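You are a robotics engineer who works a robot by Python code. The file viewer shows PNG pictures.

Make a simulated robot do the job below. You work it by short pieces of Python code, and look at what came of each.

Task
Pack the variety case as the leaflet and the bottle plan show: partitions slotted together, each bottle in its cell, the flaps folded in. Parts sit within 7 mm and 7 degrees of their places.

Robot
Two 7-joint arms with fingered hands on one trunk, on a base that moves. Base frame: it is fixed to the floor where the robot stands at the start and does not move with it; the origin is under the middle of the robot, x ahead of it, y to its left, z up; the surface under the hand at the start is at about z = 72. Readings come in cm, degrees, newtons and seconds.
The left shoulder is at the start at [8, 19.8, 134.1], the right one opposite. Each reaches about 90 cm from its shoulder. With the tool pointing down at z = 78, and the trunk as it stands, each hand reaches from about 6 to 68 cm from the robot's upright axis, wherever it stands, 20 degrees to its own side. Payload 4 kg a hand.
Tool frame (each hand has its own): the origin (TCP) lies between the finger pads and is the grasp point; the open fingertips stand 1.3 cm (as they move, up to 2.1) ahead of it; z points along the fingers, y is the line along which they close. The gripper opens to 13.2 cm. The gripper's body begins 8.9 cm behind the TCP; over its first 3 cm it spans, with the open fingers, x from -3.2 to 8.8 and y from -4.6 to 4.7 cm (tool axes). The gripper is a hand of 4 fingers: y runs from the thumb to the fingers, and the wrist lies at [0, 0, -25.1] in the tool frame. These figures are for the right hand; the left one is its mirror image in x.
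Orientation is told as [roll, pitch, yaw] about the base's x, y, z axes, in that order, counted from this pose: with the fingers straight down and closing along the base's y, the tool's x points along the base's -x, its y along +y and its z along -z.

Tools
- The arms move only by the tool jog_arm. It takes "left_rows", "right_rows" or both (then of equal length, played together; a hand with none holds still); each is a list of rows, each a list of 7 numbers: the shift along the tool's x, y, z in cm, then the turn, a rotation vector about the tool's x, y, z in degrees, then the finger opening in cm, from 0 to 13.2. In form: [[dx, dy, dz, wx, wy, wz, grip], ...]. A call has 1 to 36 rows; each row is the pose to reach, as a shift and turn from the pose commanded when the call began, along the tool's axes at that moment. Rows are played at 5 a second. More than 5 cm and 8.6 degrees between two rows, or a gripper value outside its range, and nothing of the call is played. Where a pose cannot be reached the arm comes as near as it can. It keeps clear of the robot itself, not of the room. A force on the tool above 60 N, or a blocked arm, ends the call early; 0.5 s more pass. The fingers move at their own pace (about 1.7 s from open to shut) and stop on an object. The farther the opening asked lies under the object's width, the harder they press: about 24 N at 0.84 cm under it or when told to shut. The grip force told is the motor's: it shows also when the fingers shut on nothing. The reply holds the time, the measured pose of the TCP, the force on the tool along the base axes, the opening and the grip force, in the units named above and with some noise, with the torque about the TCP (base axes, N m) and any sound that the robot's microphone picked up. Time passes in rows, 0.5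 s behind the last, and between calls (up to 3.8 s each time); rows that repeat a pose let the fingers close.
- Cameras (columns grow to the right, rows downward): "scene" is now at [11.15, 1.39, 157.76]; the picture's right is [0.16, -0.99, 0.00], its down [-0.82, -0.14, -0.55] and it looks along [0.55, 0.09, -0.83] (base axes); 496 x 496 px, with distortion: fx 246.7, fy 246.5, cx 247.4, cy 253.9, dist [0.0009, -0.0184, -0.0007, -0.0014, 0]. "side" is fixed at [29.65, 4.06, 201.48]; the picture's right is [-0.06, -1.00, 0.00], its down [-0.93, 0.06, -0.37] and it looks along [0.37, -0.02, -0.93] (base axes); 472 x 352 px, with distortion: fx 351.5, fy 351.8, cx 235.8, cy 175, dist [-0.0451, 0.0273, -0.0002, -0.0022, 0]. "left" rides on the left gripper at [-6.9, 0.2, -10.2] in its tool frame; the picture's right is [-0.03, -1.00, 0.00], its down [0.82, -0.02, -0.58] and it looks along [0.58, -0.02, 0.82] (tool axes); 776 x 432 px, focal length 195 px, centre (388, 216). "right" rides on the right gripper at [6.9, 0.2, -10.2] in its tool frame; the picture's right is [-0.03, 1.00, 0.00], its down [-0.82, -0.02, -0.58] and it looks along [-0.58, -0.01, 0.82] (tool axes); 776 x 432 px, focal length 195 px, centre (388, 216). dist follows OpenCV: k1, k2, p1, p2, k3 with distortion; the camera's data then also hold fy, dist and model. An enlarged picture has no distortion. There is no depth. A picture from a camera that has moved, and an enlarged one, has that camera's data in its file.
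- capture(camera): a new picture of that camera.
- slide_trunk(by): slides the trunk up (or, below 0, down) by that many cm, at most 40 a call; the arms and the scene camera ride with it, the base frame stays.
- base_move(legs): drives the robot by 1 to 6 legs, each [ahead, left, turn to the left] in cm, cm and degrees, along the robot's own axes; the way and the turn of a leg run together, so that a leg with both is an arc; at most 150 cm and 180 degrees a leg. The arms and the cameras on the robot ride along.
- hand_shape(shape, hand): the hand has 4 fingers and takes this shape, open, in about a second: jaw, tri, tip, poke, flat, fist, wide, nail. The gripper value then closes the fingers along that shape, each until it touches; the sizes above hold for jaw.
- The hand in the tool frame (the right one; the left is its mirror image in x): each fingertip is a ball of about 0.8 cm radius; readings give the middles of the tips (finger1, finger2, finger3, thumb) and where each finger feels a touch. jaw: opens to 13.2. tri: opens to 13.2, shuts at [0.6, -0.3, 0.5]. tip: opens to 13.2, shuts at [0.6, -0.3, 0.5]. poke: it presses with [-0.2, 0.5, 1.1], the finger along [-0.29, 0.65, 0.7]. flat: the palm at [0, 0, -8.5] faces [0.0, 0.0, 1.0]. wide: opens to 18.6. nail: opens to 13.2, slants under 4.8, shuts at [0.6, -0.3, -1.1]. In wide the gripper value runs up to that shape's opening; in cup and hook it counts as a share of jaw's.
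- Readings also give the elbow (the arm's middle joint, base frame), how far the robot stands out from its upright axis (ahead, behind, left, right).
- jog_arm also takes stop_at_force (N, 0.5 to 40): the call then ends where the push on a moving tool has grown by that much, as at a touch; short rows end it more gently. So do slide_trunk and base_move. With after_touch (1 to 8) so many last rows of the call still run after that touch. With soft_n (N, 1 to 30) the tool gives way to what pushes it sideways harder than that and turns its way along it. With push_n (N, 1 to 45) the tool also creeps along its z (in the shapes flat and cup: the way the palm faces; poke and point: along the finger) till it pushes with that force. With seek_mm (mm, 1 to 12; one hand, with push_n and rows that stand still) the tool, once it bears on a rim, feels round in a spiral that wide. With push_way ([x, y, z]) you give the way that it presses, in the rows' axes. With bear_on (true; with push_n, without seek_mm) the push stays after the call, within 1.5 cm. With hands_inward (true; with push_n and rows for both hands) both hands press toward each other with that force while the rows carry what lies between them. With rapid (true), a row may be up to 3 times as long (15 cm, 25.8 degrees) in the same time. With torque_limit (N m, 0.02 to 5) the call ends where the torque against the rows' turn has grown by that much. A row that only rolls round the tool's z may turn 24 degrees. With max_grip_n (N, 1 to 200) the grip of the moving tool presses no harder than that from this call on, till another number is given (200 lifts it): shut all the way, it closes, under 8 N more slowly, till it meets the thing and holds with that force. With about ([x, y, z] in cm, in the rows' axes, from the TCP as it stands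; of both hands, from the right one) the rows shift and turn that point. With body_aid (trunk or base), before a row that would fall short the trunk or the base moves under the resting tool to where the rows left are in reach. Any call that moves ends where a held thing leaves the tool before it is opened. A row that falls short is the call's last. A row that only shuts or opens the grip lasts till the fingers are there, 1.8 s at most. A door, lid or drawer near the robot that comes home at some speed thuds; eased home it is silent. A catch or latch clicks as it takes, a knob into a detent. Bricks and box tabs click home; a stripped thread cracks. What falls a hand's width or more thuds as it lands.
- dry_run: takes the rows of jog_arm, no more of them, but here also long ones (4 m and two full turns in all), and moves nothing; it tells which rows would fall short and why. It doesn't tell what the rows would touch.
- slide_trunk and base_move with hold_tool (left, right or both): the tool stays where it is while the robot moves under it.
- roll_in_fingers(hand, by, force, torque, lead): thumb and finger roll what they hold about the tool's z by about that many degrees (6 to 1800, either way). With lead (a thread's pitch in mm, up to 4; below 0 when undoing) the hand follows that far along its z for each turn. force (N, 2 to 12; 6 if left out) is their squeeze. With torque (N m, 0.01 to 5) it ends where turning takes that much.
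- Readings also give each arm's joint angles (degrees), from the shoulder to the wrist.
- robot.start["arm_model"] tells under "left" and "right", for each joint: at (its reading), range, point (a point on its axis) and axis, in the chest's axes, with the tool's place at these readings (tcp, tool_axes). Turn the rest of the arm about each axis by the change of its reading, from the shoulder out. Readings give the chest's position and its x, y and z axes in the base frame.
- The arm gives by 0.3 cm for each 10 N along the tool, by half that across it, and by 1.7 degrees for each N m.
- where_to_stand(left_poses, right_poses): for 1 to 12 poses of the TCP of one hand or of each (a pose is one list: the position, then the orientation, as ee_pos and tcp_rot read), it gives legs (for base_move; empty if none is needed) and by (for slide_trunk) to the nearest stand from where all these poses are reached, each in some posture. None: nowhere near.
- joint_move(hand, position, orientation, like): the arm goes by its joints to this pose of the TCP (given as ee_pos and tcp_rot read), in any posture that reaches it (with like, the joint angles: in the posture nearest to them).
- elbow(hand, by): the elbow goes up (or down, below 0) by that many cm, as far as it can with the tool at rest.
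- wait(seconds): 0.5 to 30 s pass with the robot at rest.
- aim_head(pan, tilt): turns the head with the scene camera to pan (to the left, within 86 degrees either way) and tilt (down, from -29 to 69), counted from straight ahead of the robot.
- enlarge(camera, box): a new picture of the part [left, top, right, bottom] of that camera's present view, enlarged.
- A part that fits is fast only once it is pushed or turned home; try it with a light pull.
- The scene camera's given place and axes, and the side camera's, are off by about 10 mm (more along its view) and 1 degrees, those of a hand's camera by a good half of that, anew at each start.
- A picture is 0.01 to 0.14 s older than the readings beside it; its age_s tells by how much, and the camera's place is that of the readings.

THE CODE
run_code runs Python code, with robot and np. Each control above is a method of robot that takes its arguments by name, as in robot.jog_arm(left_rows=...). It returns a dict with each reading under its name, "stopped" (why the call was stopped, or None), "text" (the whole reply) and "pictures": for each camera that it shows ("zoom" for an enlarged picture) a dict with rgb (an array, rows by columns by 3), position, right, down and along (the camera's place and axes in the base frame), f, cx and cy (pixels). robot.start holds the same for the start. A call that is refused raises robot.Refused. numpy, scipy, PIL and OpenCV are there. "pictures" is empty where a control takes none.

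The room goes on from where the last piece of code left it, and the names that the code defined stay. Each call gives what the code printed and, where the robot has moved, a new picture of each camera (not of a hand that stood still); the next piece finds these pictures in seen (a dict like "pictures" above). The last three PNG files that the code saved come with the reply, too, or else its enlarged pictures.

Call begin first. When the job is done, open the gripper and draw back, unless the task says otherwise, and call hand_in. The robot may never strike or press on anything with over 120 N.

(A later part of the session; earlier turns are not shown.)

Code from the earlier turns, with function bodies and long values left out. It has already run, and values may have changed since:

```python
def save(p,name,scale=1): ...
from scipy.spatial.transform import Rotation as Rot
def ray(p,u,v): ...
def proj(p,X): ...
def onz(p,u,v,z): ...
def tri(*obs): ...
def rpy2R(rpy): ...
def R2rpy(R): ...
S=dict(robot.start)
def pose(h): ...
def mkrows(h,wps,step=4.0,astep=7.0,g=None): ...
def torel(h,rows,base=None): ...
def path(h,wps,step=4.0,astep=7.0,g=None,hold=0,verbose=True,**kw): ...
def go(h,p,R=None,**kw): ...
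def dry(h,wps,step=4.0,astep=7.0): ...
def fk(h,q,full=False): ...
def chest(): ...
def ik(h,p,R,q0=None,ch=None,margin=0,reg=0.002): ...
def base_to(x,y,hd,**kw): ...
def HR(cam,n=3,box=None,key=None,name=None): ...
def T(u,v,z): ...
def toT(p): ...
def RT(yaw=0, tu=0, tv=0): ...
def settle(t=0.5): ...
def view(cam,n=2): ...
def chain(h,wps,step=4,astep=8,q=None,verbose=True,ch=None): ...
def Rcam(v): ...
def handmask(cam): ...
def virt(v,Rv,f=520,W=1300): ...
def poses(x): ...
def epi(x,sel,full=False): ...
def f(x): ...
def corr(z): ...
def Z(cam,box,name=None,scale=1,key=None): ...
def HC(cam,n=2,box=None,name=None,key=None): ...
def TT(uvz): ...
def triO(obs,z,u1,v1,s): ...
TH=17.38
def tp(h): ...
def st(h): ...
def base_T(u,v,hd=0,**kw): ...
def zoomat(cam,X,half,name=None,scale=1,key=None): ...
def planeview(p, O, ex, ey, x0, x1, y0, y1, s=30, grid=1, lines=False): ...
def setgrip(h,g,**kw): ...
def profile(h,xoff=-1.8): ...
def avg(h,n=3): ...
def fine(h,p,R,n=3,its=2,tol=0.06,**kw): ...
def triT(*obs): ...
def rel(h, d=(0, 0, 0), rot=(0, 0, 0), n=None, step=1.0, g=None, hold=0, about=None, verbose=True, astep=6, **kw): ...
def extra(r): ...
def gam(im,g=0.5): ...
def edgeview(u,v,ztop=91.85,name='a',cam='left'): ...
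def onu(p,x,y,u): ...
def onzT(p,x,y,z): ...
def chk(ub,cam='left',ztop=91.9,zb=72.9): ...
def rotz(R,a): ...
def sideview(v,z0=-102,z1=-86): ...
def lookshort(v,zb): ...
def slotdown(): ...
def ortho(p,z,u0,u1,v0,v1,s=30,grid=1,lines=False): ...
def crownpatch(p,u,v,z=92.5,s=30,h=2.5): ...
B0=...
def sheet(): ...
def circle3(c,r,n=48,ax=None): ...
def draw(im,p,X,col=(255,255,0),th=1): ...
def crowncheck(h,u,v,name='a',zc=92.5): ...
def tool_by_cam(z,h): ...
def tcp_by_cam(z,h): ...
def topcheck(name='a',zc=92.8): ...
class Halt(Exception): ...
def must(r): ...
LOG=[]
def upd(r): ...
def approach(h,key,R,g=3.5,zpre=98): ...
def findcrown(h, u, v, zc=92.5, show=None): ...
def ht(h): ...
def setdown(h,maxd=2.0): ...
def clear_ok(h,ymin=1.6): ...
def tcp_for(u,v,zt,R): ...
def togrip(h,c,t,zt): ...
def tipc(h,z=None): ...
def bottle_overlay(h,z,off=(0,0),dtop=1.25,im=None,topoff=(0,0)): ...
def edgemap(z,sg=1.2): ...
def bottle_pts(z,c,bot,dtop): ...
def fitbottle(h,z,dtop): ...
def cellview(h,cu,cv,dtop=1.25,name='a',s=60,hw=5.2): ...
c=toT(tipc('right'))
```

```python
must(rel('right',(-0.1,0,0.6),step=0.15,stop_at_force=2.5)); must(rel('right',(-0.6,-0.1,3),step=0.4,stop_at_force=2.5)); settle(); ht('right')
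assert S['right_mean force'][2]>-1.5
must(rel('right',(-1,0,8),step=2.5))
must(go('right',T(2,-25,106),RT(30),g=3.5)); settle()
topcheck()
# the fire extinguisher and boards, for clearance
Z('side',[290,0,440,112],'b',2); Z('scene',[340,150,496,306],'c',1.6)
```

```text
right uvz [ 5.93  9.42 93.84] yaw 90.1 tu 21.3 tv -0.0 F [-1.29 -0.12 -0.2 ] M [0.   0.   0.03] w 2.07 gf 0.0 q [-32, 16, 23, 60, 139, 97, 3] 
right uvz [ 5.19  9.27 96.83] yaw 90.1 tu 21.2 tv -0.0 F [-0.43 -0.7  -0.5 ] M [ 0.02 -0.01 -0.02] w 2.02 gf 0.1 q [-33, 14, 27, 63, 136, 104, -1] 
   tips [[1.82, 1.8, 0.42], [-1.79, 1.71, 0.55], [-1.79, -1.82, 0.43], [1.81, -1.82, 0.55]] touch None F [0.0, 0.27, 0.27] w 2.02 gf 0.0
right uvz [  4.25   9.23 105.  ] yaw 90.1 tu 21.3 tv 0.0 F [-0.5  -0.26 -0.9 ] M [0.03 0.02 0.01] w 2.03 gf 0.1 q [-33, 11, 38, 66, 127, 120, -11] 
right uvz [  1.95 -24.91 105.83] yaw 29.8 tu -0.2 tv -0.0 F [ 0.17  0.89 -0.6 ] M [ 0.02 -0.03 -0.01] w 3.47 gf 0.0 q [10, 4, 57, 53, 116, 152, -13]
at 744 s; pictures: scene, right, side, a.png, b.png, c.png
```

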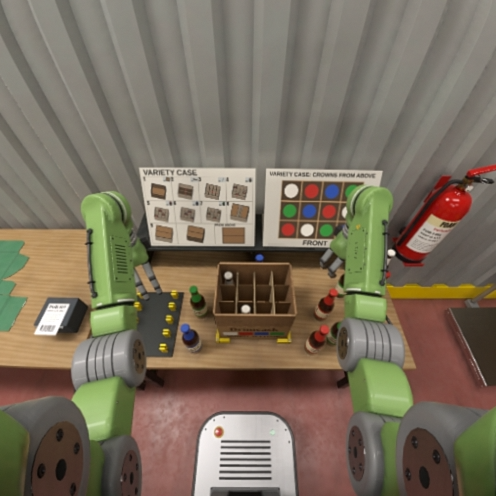

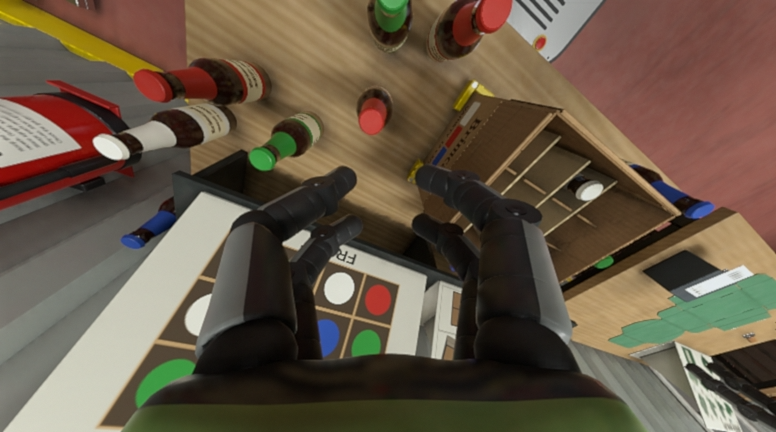

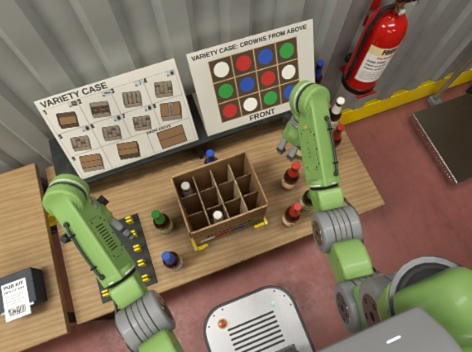

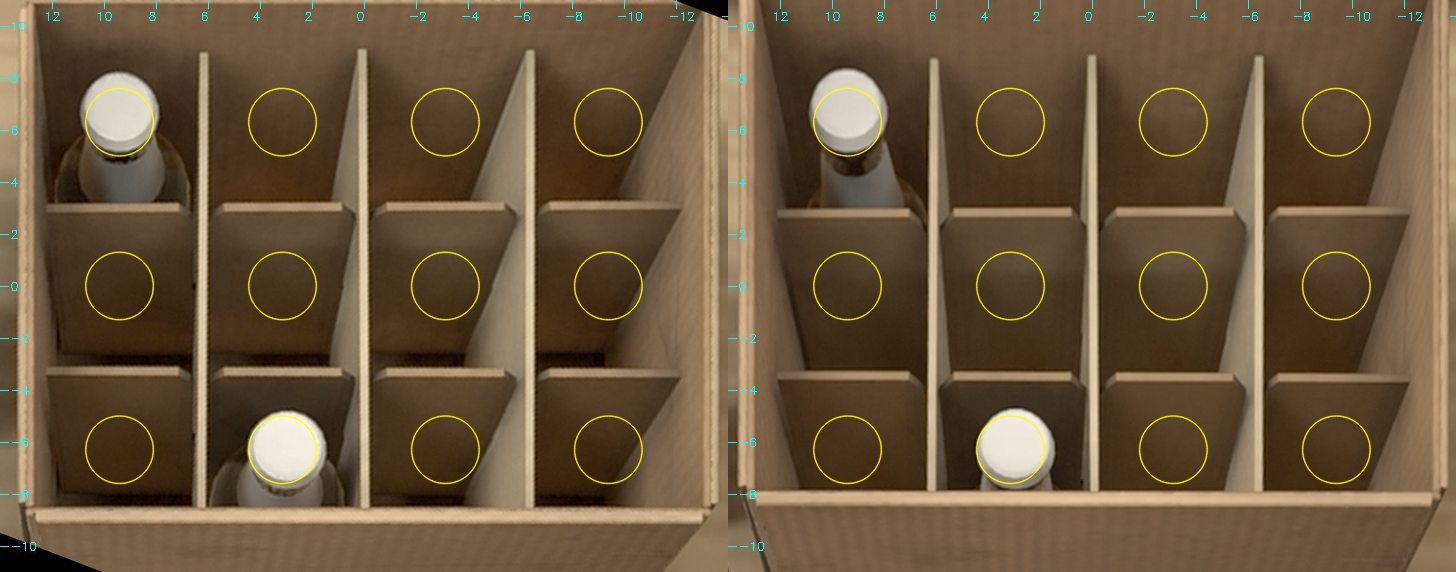

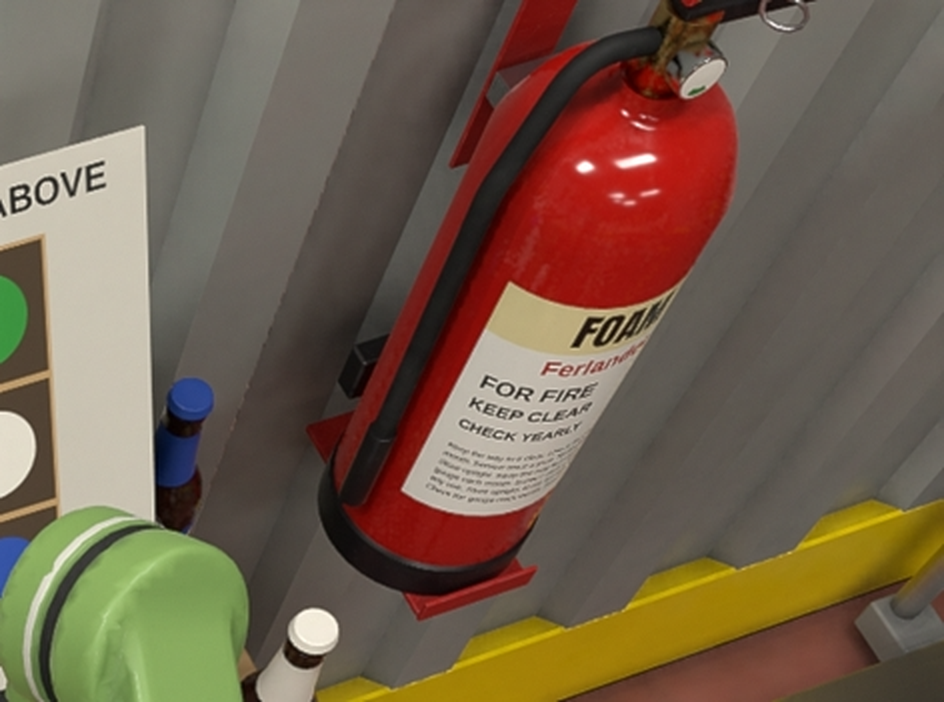

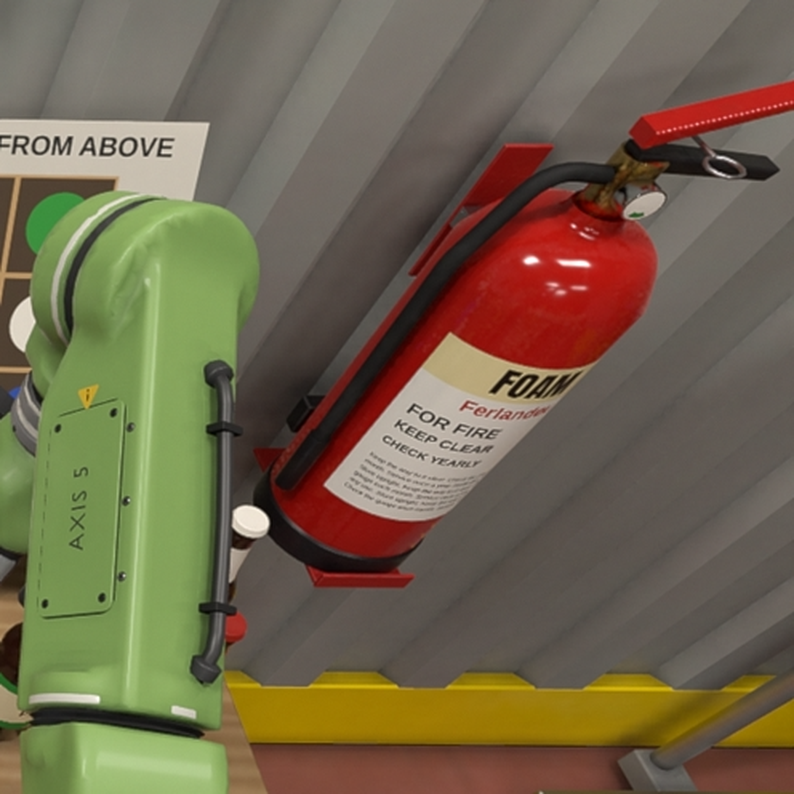

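```python
for n,b,c in [('gauge',(703,76),(645,205)),('bracket FL',(418,618),(316,587)),('bracket FR',(536,572),(414,576)),('bracket rear L',(306,428),(254,451)),('hose end',(352,498),(287,485)),('clip',(340,378),(289,421)),('wall strip top L',(449,165),(411,273)),('plan TR',(144,126),(209,123)),('hose bend',(560,85),(530,182)),('W2',(314,629),(249,519))]:
    print(n,*triT(('b',*b),('c',*c)))
```

```text
gauge [ 31.95 -77.99 112.67] [0.04, 0.04]
bracket FL [ 27.1  -74.04  69.52] [0.12, 0.12]
bracket FR [ 25.61 -80.95  73.65] [0.01, 0.01]
bracket rear L [ 44.8  -73.96  69.73] [0.06, 0.06]
hose end [ 33.38 -69.19  77.97] [0.16, 0.16]
clip [ 45.06 -75.49  74.36] [0.12, 0.12]
wall strip top L [ 44.08 -75.71  95.59] [0.12, 0.12]
plan TR [ 36.73 -45.9  116.1 ] [0.01, 0.01]
hose bend [ 33.54 -69.74 113.45] [0.07, 0.07]
W2 [ 17.86 -53.42  92.61] [0.01, 0.01]
at 744 s; pictures: none, as the robot has not moved
```

```python
must(go('right',T(-14,-30,100),RT(90,0,0),g=13)); must(go('right',T(-28,-26,96),RT(0,25,0))); settle()
z=HC('right',2,name='a',key='leg1')
Z('scene',[300,330,420,450],'b',1.6,key='leg2')
```

```text
right uvz [-14.01 -29.86 100.09] yaw 90.1 tu 0.1 tv 0.1 F [-0.1   0.35  0.4 ] M [-0.03  0.01  0.  ] w 13.11 gf 0.0 q [23, -39, 78, 68, 128, 137, -75] 
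right uvz [-15.01 -29.64  99.75] yaw 82.1 tu 1.5 tv 1.5 F [-0.17  0.79  0.4 ] M [-0.03  0.01 -0.02] w 13.11 gf 0.0 q [25, -41, 76, 73, 130, 137, -68] stopped in row 3 (right hand): the arm was blocked (arm near the robot's body); the commanded pose is now the measured one
   >> right joints allow a turn about the tool's z of: [260.0, 0.0] | stops so far: 1 | stopped in row 3 (right hand): the arm was blocked (arm near the robot's body); the commanded pose is now the measured one
Traceback (most recent call last):
  File "code97", line 2, in <module>
    must(go('right',T(-14,-30,100),RT(90,0,0),g=13)); must(go('right',T(-28,-26,96),RT(0,25,0))); settle()
                                                      ~~~~^^^^^^^^^^^^^^^^^^^^^^^^^^^^^^^^^^^^^^
  File "code73", line 4, in must
    if r['stopped'] or 'out of reach' in r['text']: raise Halt(r['stopped'] or 'reach')
                                                    ^^^^^^^^^^^^^^^^^^^^^^^^^^^^^^^^^^^
Halt: stopped in row 3 (right hand): the arm was blocked (arm near the robot's body); the commanded pose is now the measured one
at 748 s; pictures: scene, right, side
```

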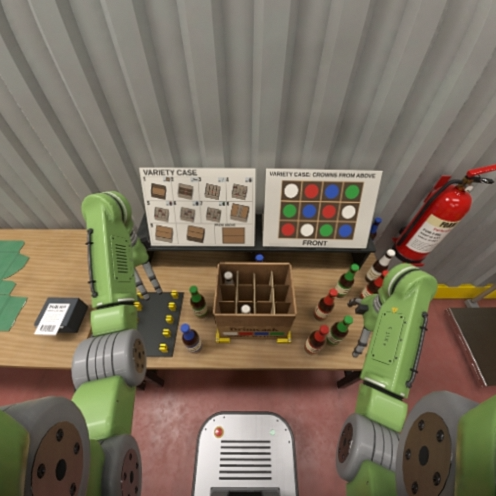

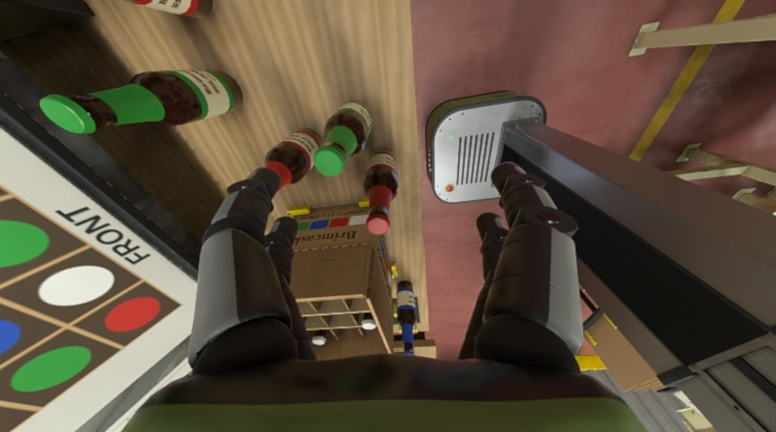

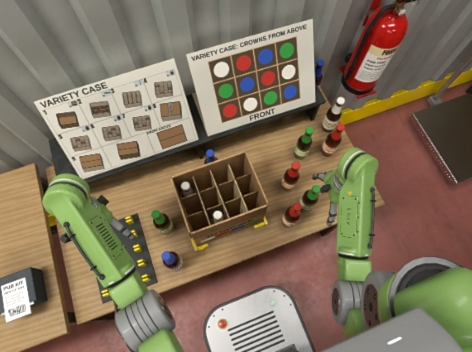

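```python
must(go('right',T(-2,-28,106),RT(60),g=13)); must(go('right',T(-2,-26,106),RT(0)))
base_T(-95,-15)
Z('scene',[130,170,440,400],'a',2.4,key='leg1')
z=HC('right',2,name='b',key='leg2')
```

```text
right uvz [ -2.08 -28.1  106.39] yaw 60.0 tu -0.3 tv 0.1 F [ 0.05 -0.85  0.8 ] M [0. 0. 0.] w 13.11 gf 0.1 q [15, -8, 73, 48, 118, 150, -47] 
right uvz [ -1.94 -25.99 105.89] yaw 0.0 tu 0.3 tv -0.1 F [ 0.39 -0.75  0.  ] M [-0.02 -0.03 -0.01] w 13.11 gf 0.0 q [12, -10, 71, 52, 118, 150, 16] 
base [-18.79, -34.25, 17.3] chest [-18.6, -34.03, 143.4] stopped in leg 1: the robot was blocked (the scanner: something stands in the base's way); the commanded pose is now the measured one
  base in T [-92.59 -13.79 143.4 ] stopped in leg 1: the robot was blocked (the scanner: something stands in the base's way); the commanded pose is now the measured one
at 760 s; pictures: scene, right, left, side, a.png, b.png
```

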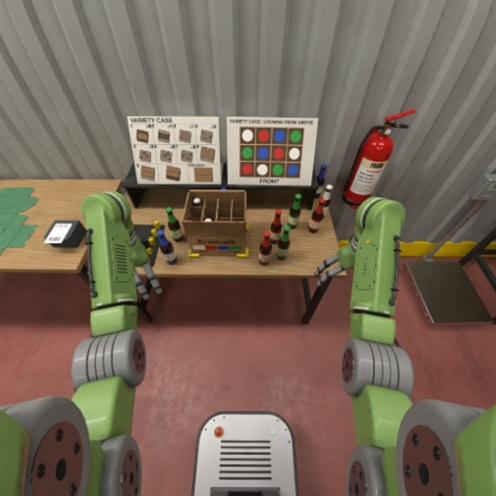

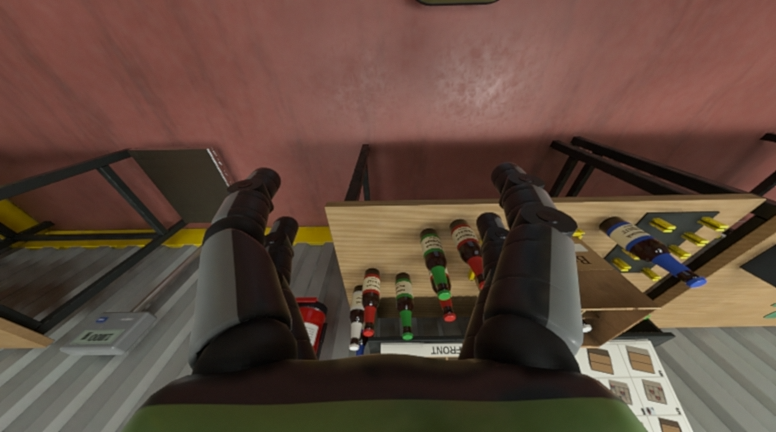

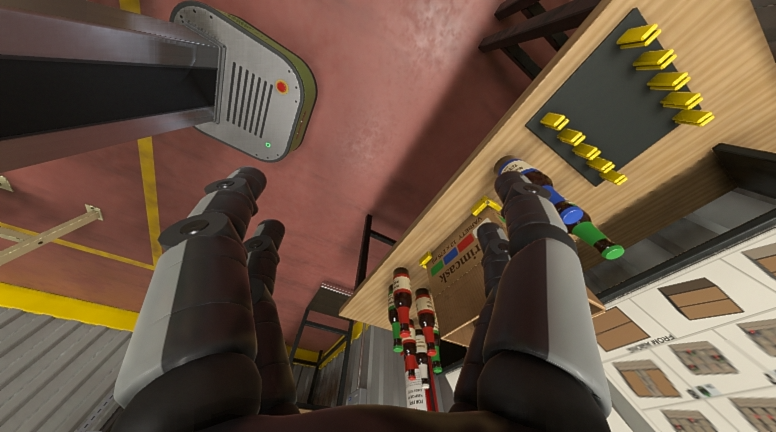

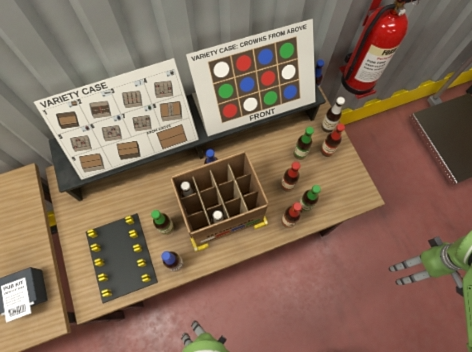

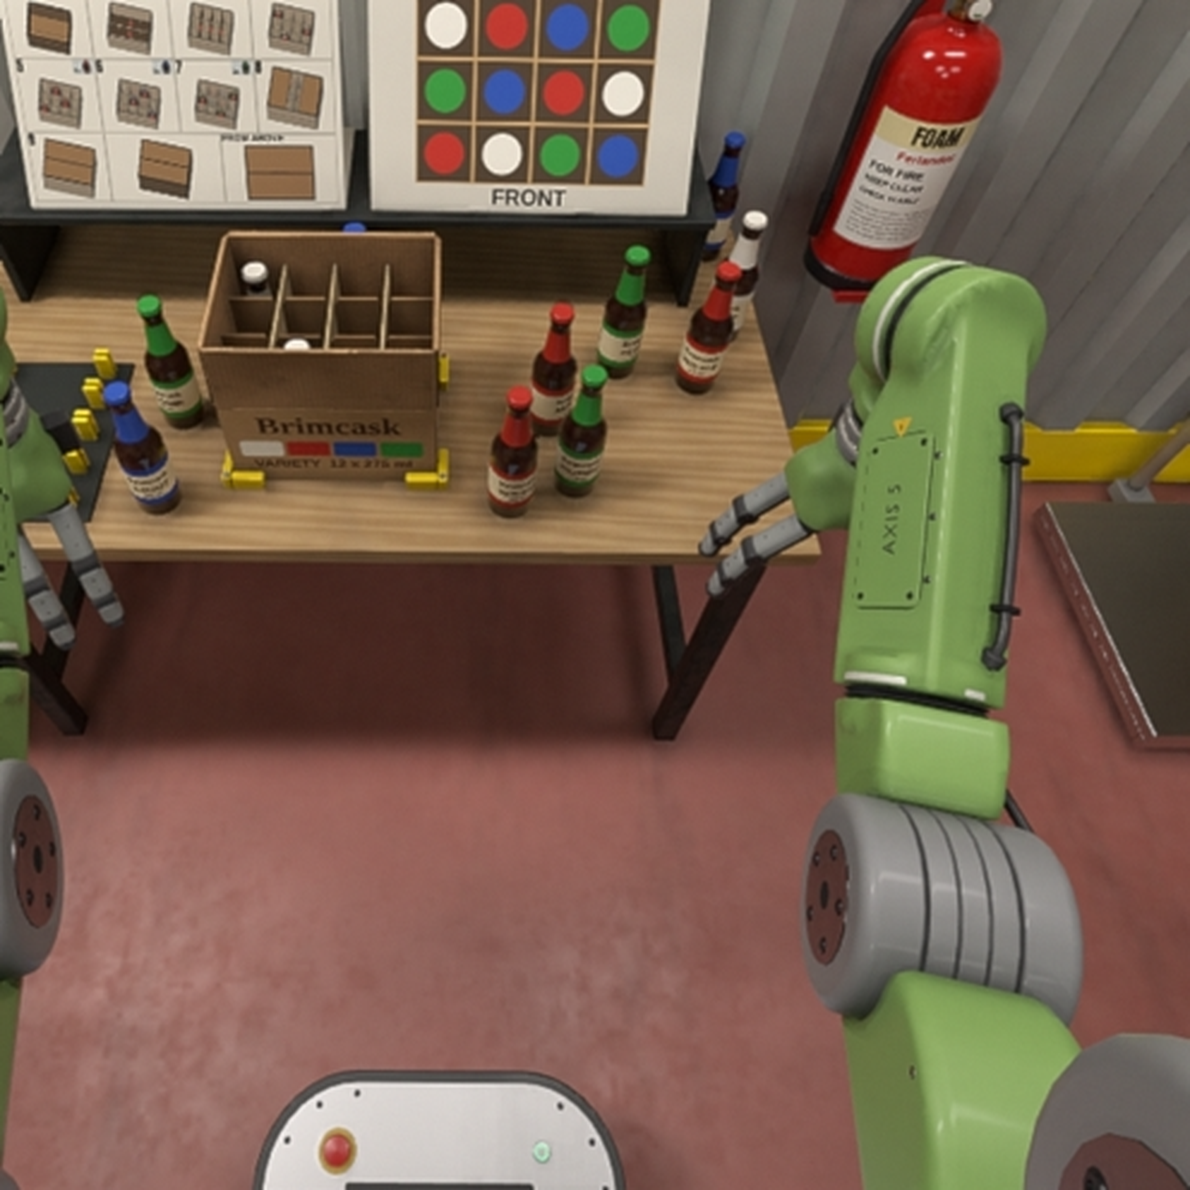

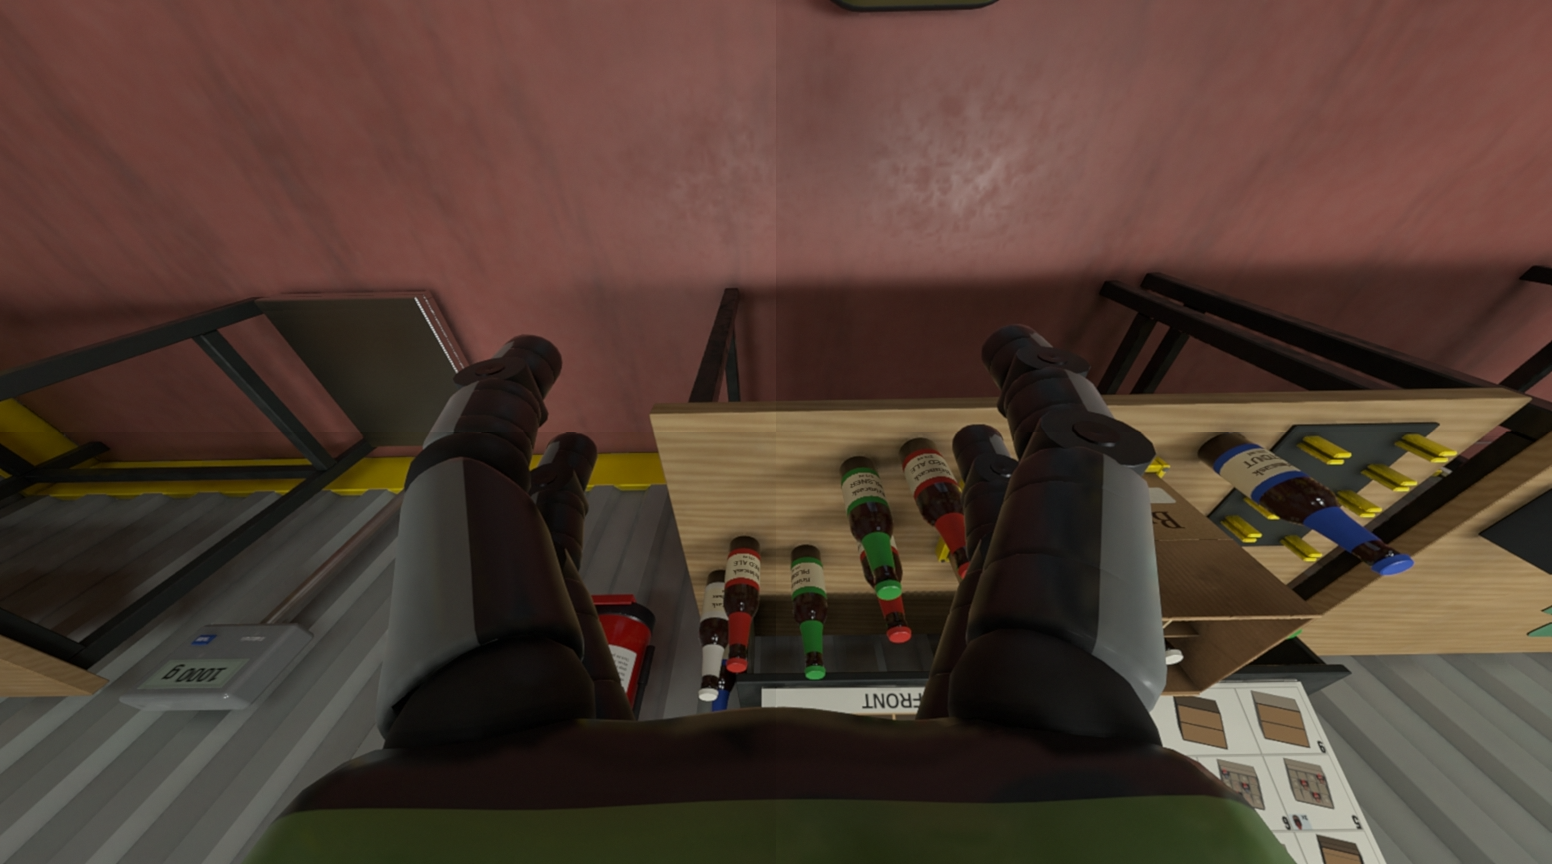

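```python
print(LOG[-2][-600:])
print('right leg',onzT('leg1',653,740,0),onzT('leg1',677,740,0),onzT('leg2',731,289,0))
print('left leg',onzT('leg1',72,735,0),onzT('leg2',1105,285,0))
print('scale',onzT('leg1',1137,745,0),onzT('leg1',1040,515,5))
print('base front',onzT('leg1',440,1072,26),onzT('leg1',255,1180,26),onzT('leg1',625,1180,26),toT(chest()[0]))
print('table edge',onzT('leg1',820,550,72.5),onzT('leg1',100,552,72.5))
def chest_at(u,v,hd,z=143.2):
    return T(u,v,z),Rot.from_euler('z',TH+hd,degrees=True).as_matrix()
QN={'right':np.array([0,20,50,40,125,140,10.]),'left':np.array([0,20,50,40,125,140,10.])}
def reach(h,poses,u,v,hd):
    ch=chest_at(u,v,hd); q=QN[h].copy(); out=[]
    for i,(p,R) in enumerate(poses):
        if i==0:
            c=[ik(h,p,R,np.r_[q[:6],j],ch=ch,margin=2) for j in (-100,0,100)]; q,e,ea=min(c,key=lambda t:t[1]+t[2])
        else: q,e,ea=ik(h,p,R,q,ch=ch,margin=2)
        out.append((round(float(e+ea),1),np.round(q).astype(int).tolist()))
    return out
u,v=B0['W2']
for st_ in [(-44,-22,0),(-45,-18,10),(-46,-15,20)]:
    print(st_,reach('right',[(T(u,v,116.5),RT(90)),(T(u,v,91.9),RT(90)),(T(8,-30,116.5),RT(90)),(T(0,-9.4,116.5),RT(90))],*st_))
```

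```text
, 7.29, 0.51], [-1.83, 7.24, 0.57], [-1.77, -7.16, 0.61], [1.81, -7.35, 0.51]]
right_joint angles: [12.0, -9.6, 71.2, 52.5, 117.9, 150.3, 16.0]
right_elbow: [8.31, -49.1, 122.0]
trunk travel left (down, up): [-84.2, -0.2]
robot x, y, heading: [-18.79, -34.25, 17.3]
stands out: [59.8, 27.5, 38.8, 37.0]
chest position: [-18.6, -34.03, 143.4]
chest axes: [[0.9539, 0.3, -0.0022], [-0.3, 0.9539, 0.0], [0.0021, 0.0007, 1.0]]
head pan, tilt: [0.1, 52.0]
stops so far: 2
stopped in leg 1: the robot was blocked (the scanner: something stands in the base's way); the commanded pose is now the measured one
right leg [-15.75 -52.95   0.  ] [-15.71 -57.42   0.  ] [-15.66 -54.94   0.  ]
left leg [-15.62  55.26   0.  ] [-14.5   54.34   0.  ]
scale [ -16.02 -142.8     0.  ] [  32.24 -140.43    5.  ]
base front [-70.04 -13.86  26.  ] [-81.27   8.54  26.  ] [-80.97 -36.49  26.  ] [-92.59 -13.79 143.4 ]
table edge [-19.72 -59.56  72.5 ] [-20.74  27.67  72.5 ]
(-44, -22, 0) [(0.0, [12, 35, 51, 30, 113, 156, -79]), (0.0, [12, 35, 18, 33, 147, 104, -45]), (0.0, [-15, 1, 93, 22, 112, 158, -53]), (0.0, [-42, 11, 80, 26, 108, 162, -31])]
(-45, -18, 10) [(0.0, [29, 32, 55, 29, 113, 156, -85]), (0.0, [29, 32, 23, 33, 147, 106, -52]), (3.3, [2, -8, 93, 34, 108, 162, -64]), (2.2, [-28, -6, 93, 31, 108, 162, -34])]
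(-46, -15, 20) [(0.0, [44, 32, 56, 28, 114, 155, -90]), (0.0, [44, 32, 23, 32, 147, 105, -58]), (6.4, [19, -17, 93, 45, 107, 162, -71]), (8.0, [-14, -23, 93, 52, 108, 162, -38])]
at 760 s; pictures: none, as the robot has not moved
```

```python
cu_,cv_,_=toT(chest()[0])
must(go('left',T(cu_+36,cv_+54,108),RT(200),g=6))
must(go('right',T(cu_+54,cv_-24,108),RT(90),g=3.5))
base_T(-44,-22)
def prepick(h,key,R,g=3.5):
    u,v=B0[key]; must(go(h,tcp_for(u,v,98.5,R),R,g=g,hold=3,verbose=False)); must(go(h,tcp_for(u,v,94.8,R),R,hold=3))
    return findcrown(h,u,v,show='b')
def pick(h,c,t,zt=91.35):
    togrip(h,c,t,zt); setgrip(h,0.0); settle(2.0)
    for i in range(3):
        if S[h+'_gripper_force']>22: break
        settle(1.0)
    ht(h); zt=toT(tipc(h))[2]
    a=Z(h,[328,150,448,247],key='h')['rgb']
    must(rel(h,(0,0,1.5),step=0.3,verbose=False)); settle(1.5); ht(h)
    b=Z(h,[328,150,448,247],key='h')['rgb']; save(gam(np.hstack([a[:,170:610],b[:,170:610]]),0.7),'c.png')
    if S[h+'_mean force'][2]>-3.5: raise Halt('no weight')
    return 92.5-zt
u,v=B0['W2']; must(go('right',T(u,v,104),RT(90)))
c,t=prepick('right','W2',RT(90))
```

```text
left uvz [-56.77  40.25 108.35] yaw -159.9 tu 0.2 tv -0.5 F [-0.22 -0.04  0.4 ] M [-0.02 -0.   -0.01] w 5.9 gf 0.1 q [51, -8, 79, 42, 118, 150, -3] 
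right uvz [-38.53 -37.59 108.37] yaw 90.0 tu -0.0 tv 0.2 F [1.06 1.03 0.8 ] M [ 0.03  0.01 -0.04] w 3.56 gf 0.0 q [6, -4, 83, 30, 126, 140, -60] 
base [30.71, -26.77, 17.6] chest [30.51, -26.69, 143.18] None
  base in T [-43.29 -21.52 143.35] None
right uvz [ 17.98 -53.78 104.07] yaw 90.2 tu -0.5 tv 0.5 F [ 0.14 -0.57 -0.4 ] M [-0.   -0.04  0.03] w 3.55 gf 0.0 q [14, 25, 53, 22, 137, 124, -57] 
right uvz [ 18.16 -53.63  95.47] yaw 90.1 tu -0.1 tv 0.1 F [0.5  0.26 0.1 ] M [-0.01  0.03 -0.02] w 3.55 gf 0.1 q [13, 27, 38, 25, 145, 109, -48] 
crown [ 18.16 -53.81] tcp by cam [ 18.31 -53.7   95.36]
at 774 s; pictures: scene, right, left, side, b.png
```

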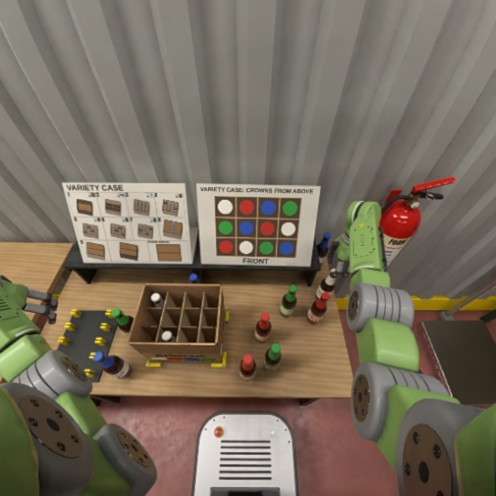

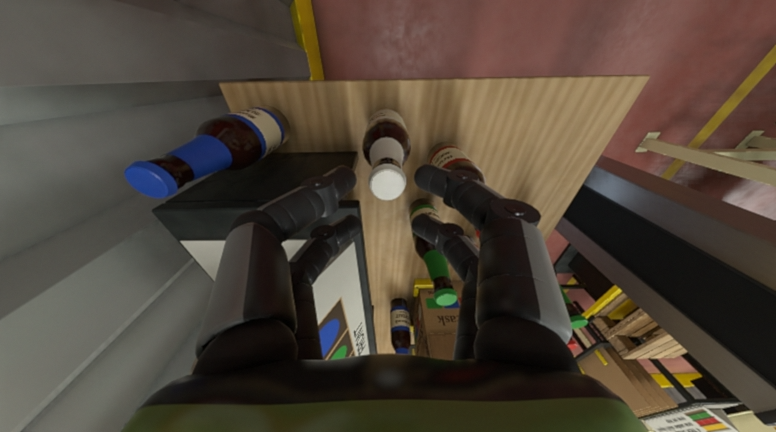

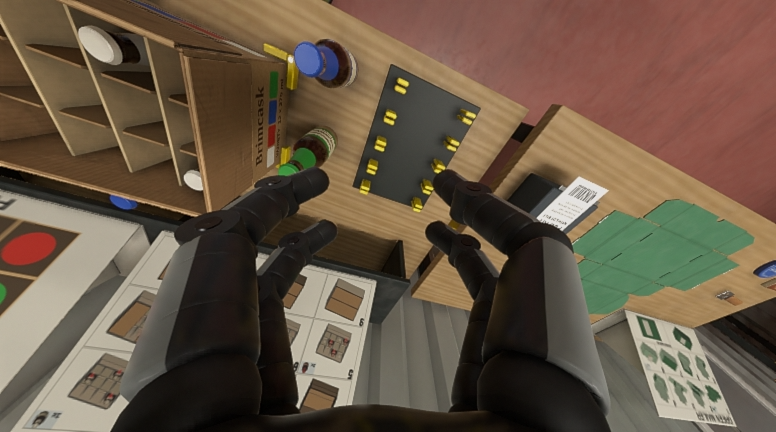

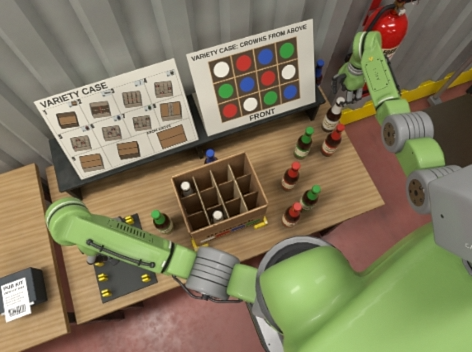

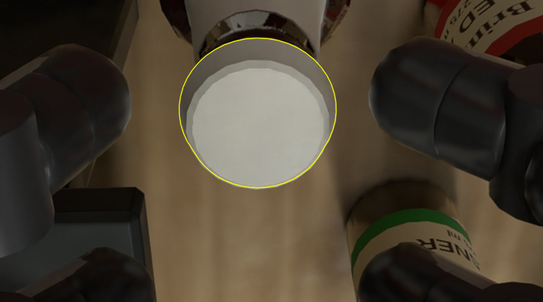

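```python
dtop=pick('right',c,t,91.4); print('dtop',dtop)
def carry(h,via,cell,R,zt=116.0):
    c=toT(tipc(h)); R0_=pose(h)[1]
    wps=[(tcp_for(c[0],c[1],zt,R0_),R0_)]+[(tcp_for(*p,zt,R),R) for p in via]+[(tcp_for(*cell,zt,R),R)]
    d=dry(h,wps)
    if not d.startswith('every'): print(d); raise Halt('reach')
    must(path(h,wps[:1],step=2.5,verbose=False)); must(path(h,wps[1:],step=2.0,astep=5,hold=3)); settle(1.0)
carry('right',[(14,-38),(9,-22)],(0.1,-9.45),RT(90))
b=cellview('right',0.1,-9.45,dtop)
```

```text
>> stops so far: 2
right uvz [ 17.9  -53.64  92.01] yaw 90.1 tu -0.1 tv 0.1 F [ 0.98  0.11 -0.1 ] M [-0.03 -0.03  0.04] w 3.55 gf 0.1 q [13, 29, 32, 25, 148, 103, -45] 
   >> stops so far: 2
   tips [[1.74, 0.21, 0.51], [-1.77, 0.53, 0.38], [-1.8, -0.53, 0.5], [1.84, -0.72, 0.42]] touch None F [0.08, -0.22, 0.13] w 0.0 gf 24.1
   >> stops so far: 2
   tips [[1.74, 0.21, 0.51], [-1.77, 0.53, 0.38], [-1.8, -0.53, 0.5], [1.84, -0.72, 0.42]] touch None F [0.06, 0.13, -4.51] w 0.0 gf 23.8
dtop 1.2199984769144407
right uvz [ -0.    -9.49 116.45] yaw 90.1 tu -0.1 tv 0.1 F [ 0.07 -0.13 -3.9 ] M [ 0.02 -0.01 -0.04] w 0.0 gf 24.4 q [-42, 7, 85, 26, 107, 163, -32] 
tips [  0.16  -9.47 115.93] FOOT [ 0.32 -9.43 97.15] F [-0.03, -0.12, -4.62]
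at 793 s; pictures: scene, right, side, c.png, a.png
```

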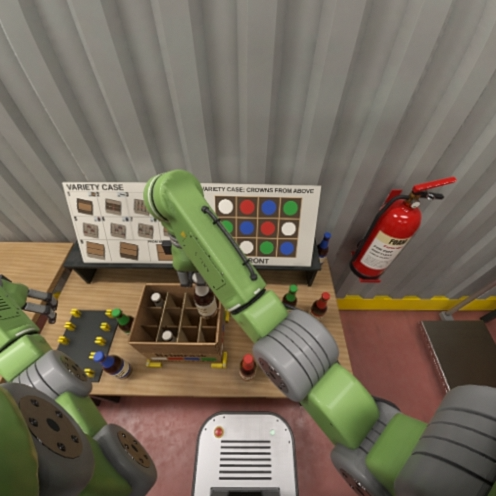

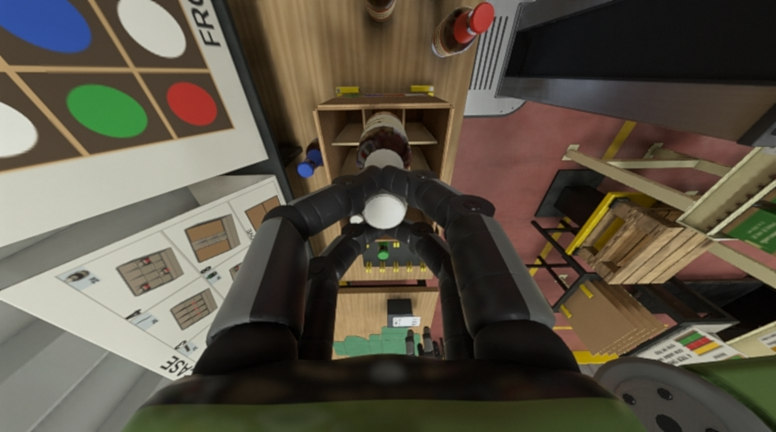

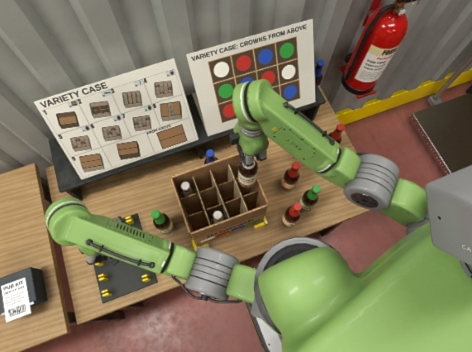

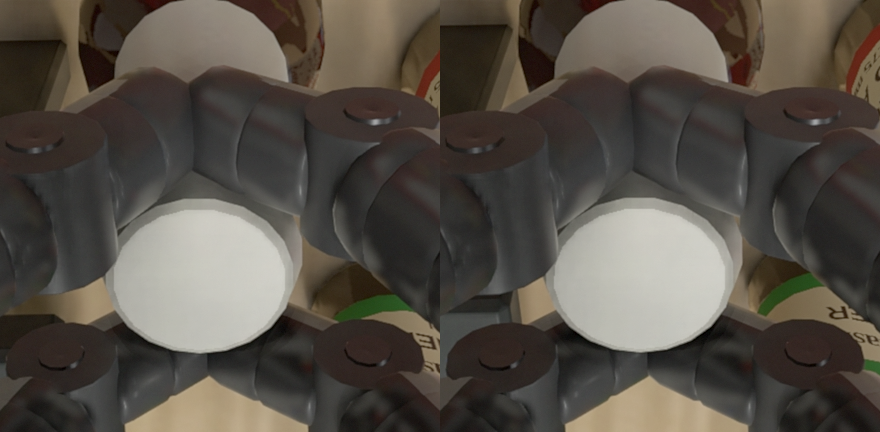

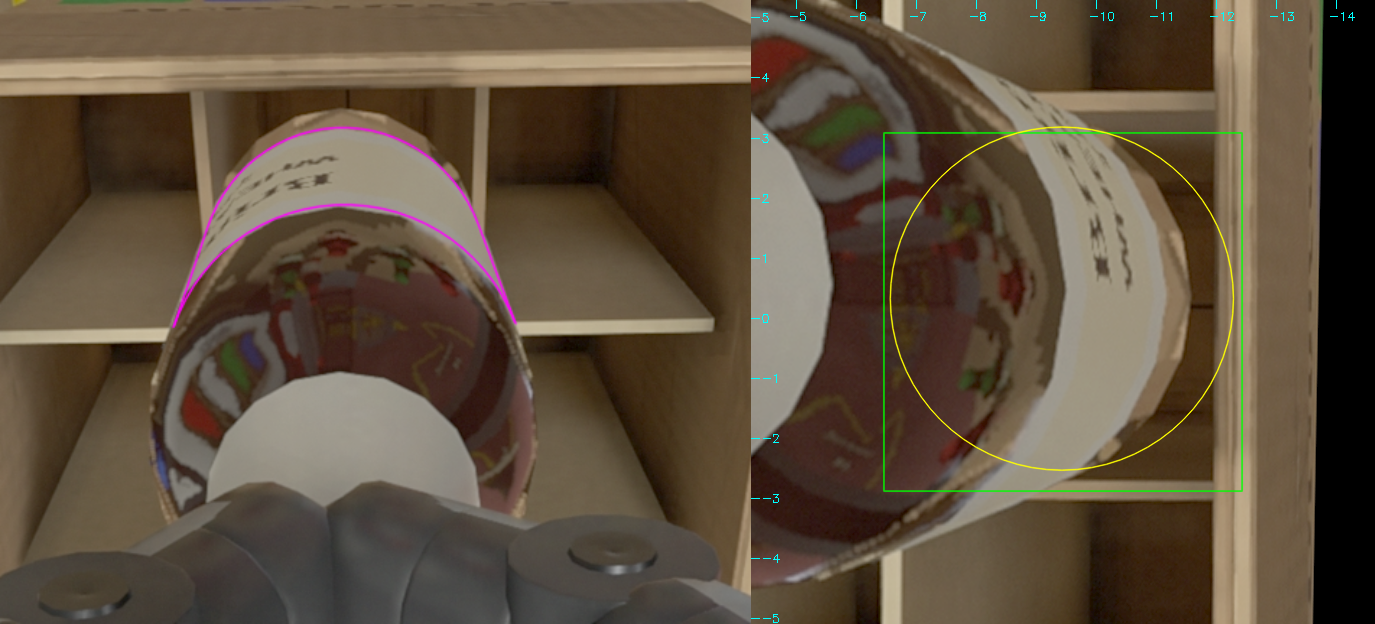

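```python
import time
st('right')
```

```text
right uvz [ -0.    -9.49 116.46] yaw 90.1 tu -0.1 tv 0.1 F [ 0.48 -0.47 -3.8 ] M [-0.01 -0.04  0.01] w 0.0 gf 24.0 q [-42, 7, 85, 26, 107, 163, -32]
at 793 s; pictures: none, as the robot has not moved
```

```python
h='right'; dtop=1.22
must(rel(h,(0.05,-0.2,0),hold=2)); settle()
must(rel(h,(0,0,-6.5),step=0.35,stop_at_force=2)); settle()
b=cellview(h,0.3,-9.6,dtop)
```

```text
right uvz [  0.06  -9.43 116.52] yaw 90.1 tu -0.1 tv 0.1 F [-0.54 -0.04 -4.9 ] M [-0.01  0.03 -0.04] w 0.0 gf 24.2 q [-42, 7, 85, 26, 107, 163, -32] 
   >> stops so far: 2
right uvz [ -0.16  -9.56 109.97] yaw 90.1 tu -0.2 tv -0.0 F [-0.98  0.2  -4.9 ] M [ 0.02  0.   -0.03] w 0.0 gf 24.3 q [-42, 2, 78, 32, 121, 147, -17] 
   >> stops so far: 2
tips [ -0.03  -9.59 109.34] FOOT [-0.09 -9.55 90.56] F [-0.07, 0.02, -4.27]
at 799 s; pictures: scene, right, side, a.png
```

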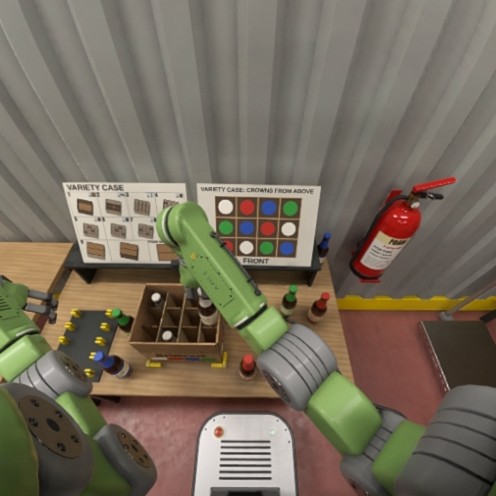

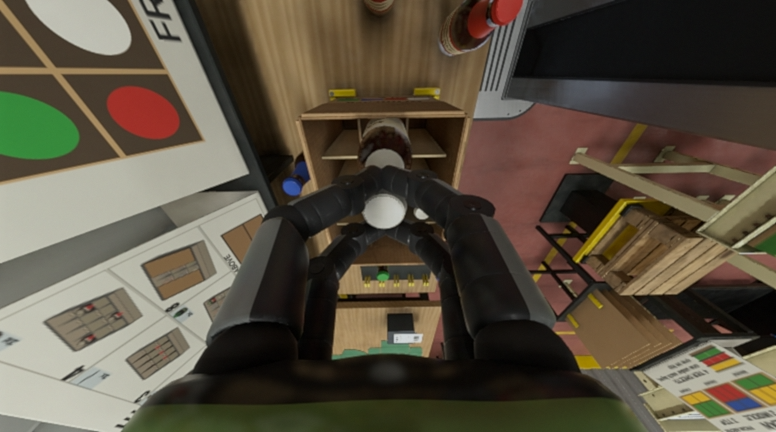

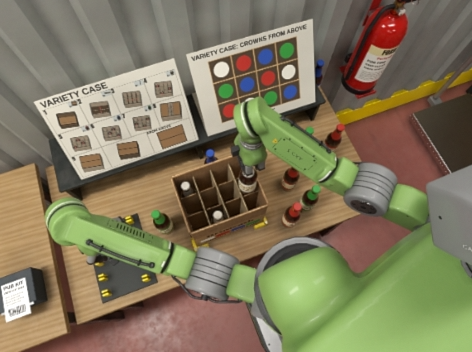

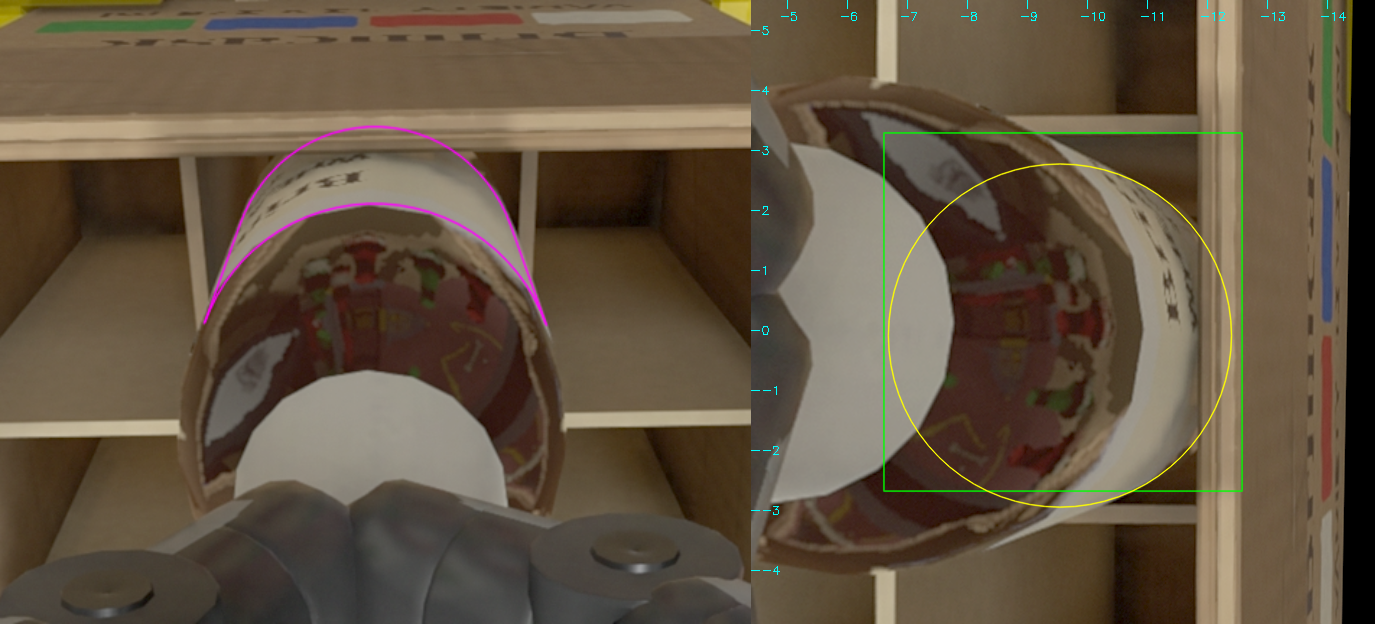

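```python
must(rel(h,(0.25,0.05,-16.5),step=0.8,stop_at_force=2.5)); settle()
setdown(h)
z=Z(h,[288,120,488,281],'a')
```

```text
right uvz [ 0.32 -9.61 93.54] yaw 90.1 tu -0.1 tv 0.1 F [ 0.48 -0.15 -4.7 ] M [-0.01  0.01  0.02] w 0.0 gf 24.5 q [-41, 4, 48, 43, 140, 118, 2] 
   >> stops so far: 2
   >> stops so far: 2 | stopped in row 13 (right hand): the force on the tool changed by as much as was asked; the commanded pose now lies on the row's line, as far along as the tool got
   >> stops so far: 2
   >> stops so far: 2
   >> stops so far: 2
   >> stops so far: 2
right uvz [ 0.18 -9.47 92.42] yaw 90.1 tu -0.0 tv 0.1 F [-1.41 -0.5   1.9 ] M [-0.01  0.01  0.01] w 0.0 gf 24.0 q [-41, 5, 46, 43, 142, 116, 3] 
   tips [[1.74, 0.21, 0.51], [-1.77, 0.53, 0.38], [-1.8, -0.53, 0.5], [1.84, -0.72, 0.42]] touch None F [-0.55, -0.5, 0.62] w 0.0 gf 24.0
at 814 s; pictures: scene, right, side, a.png
```

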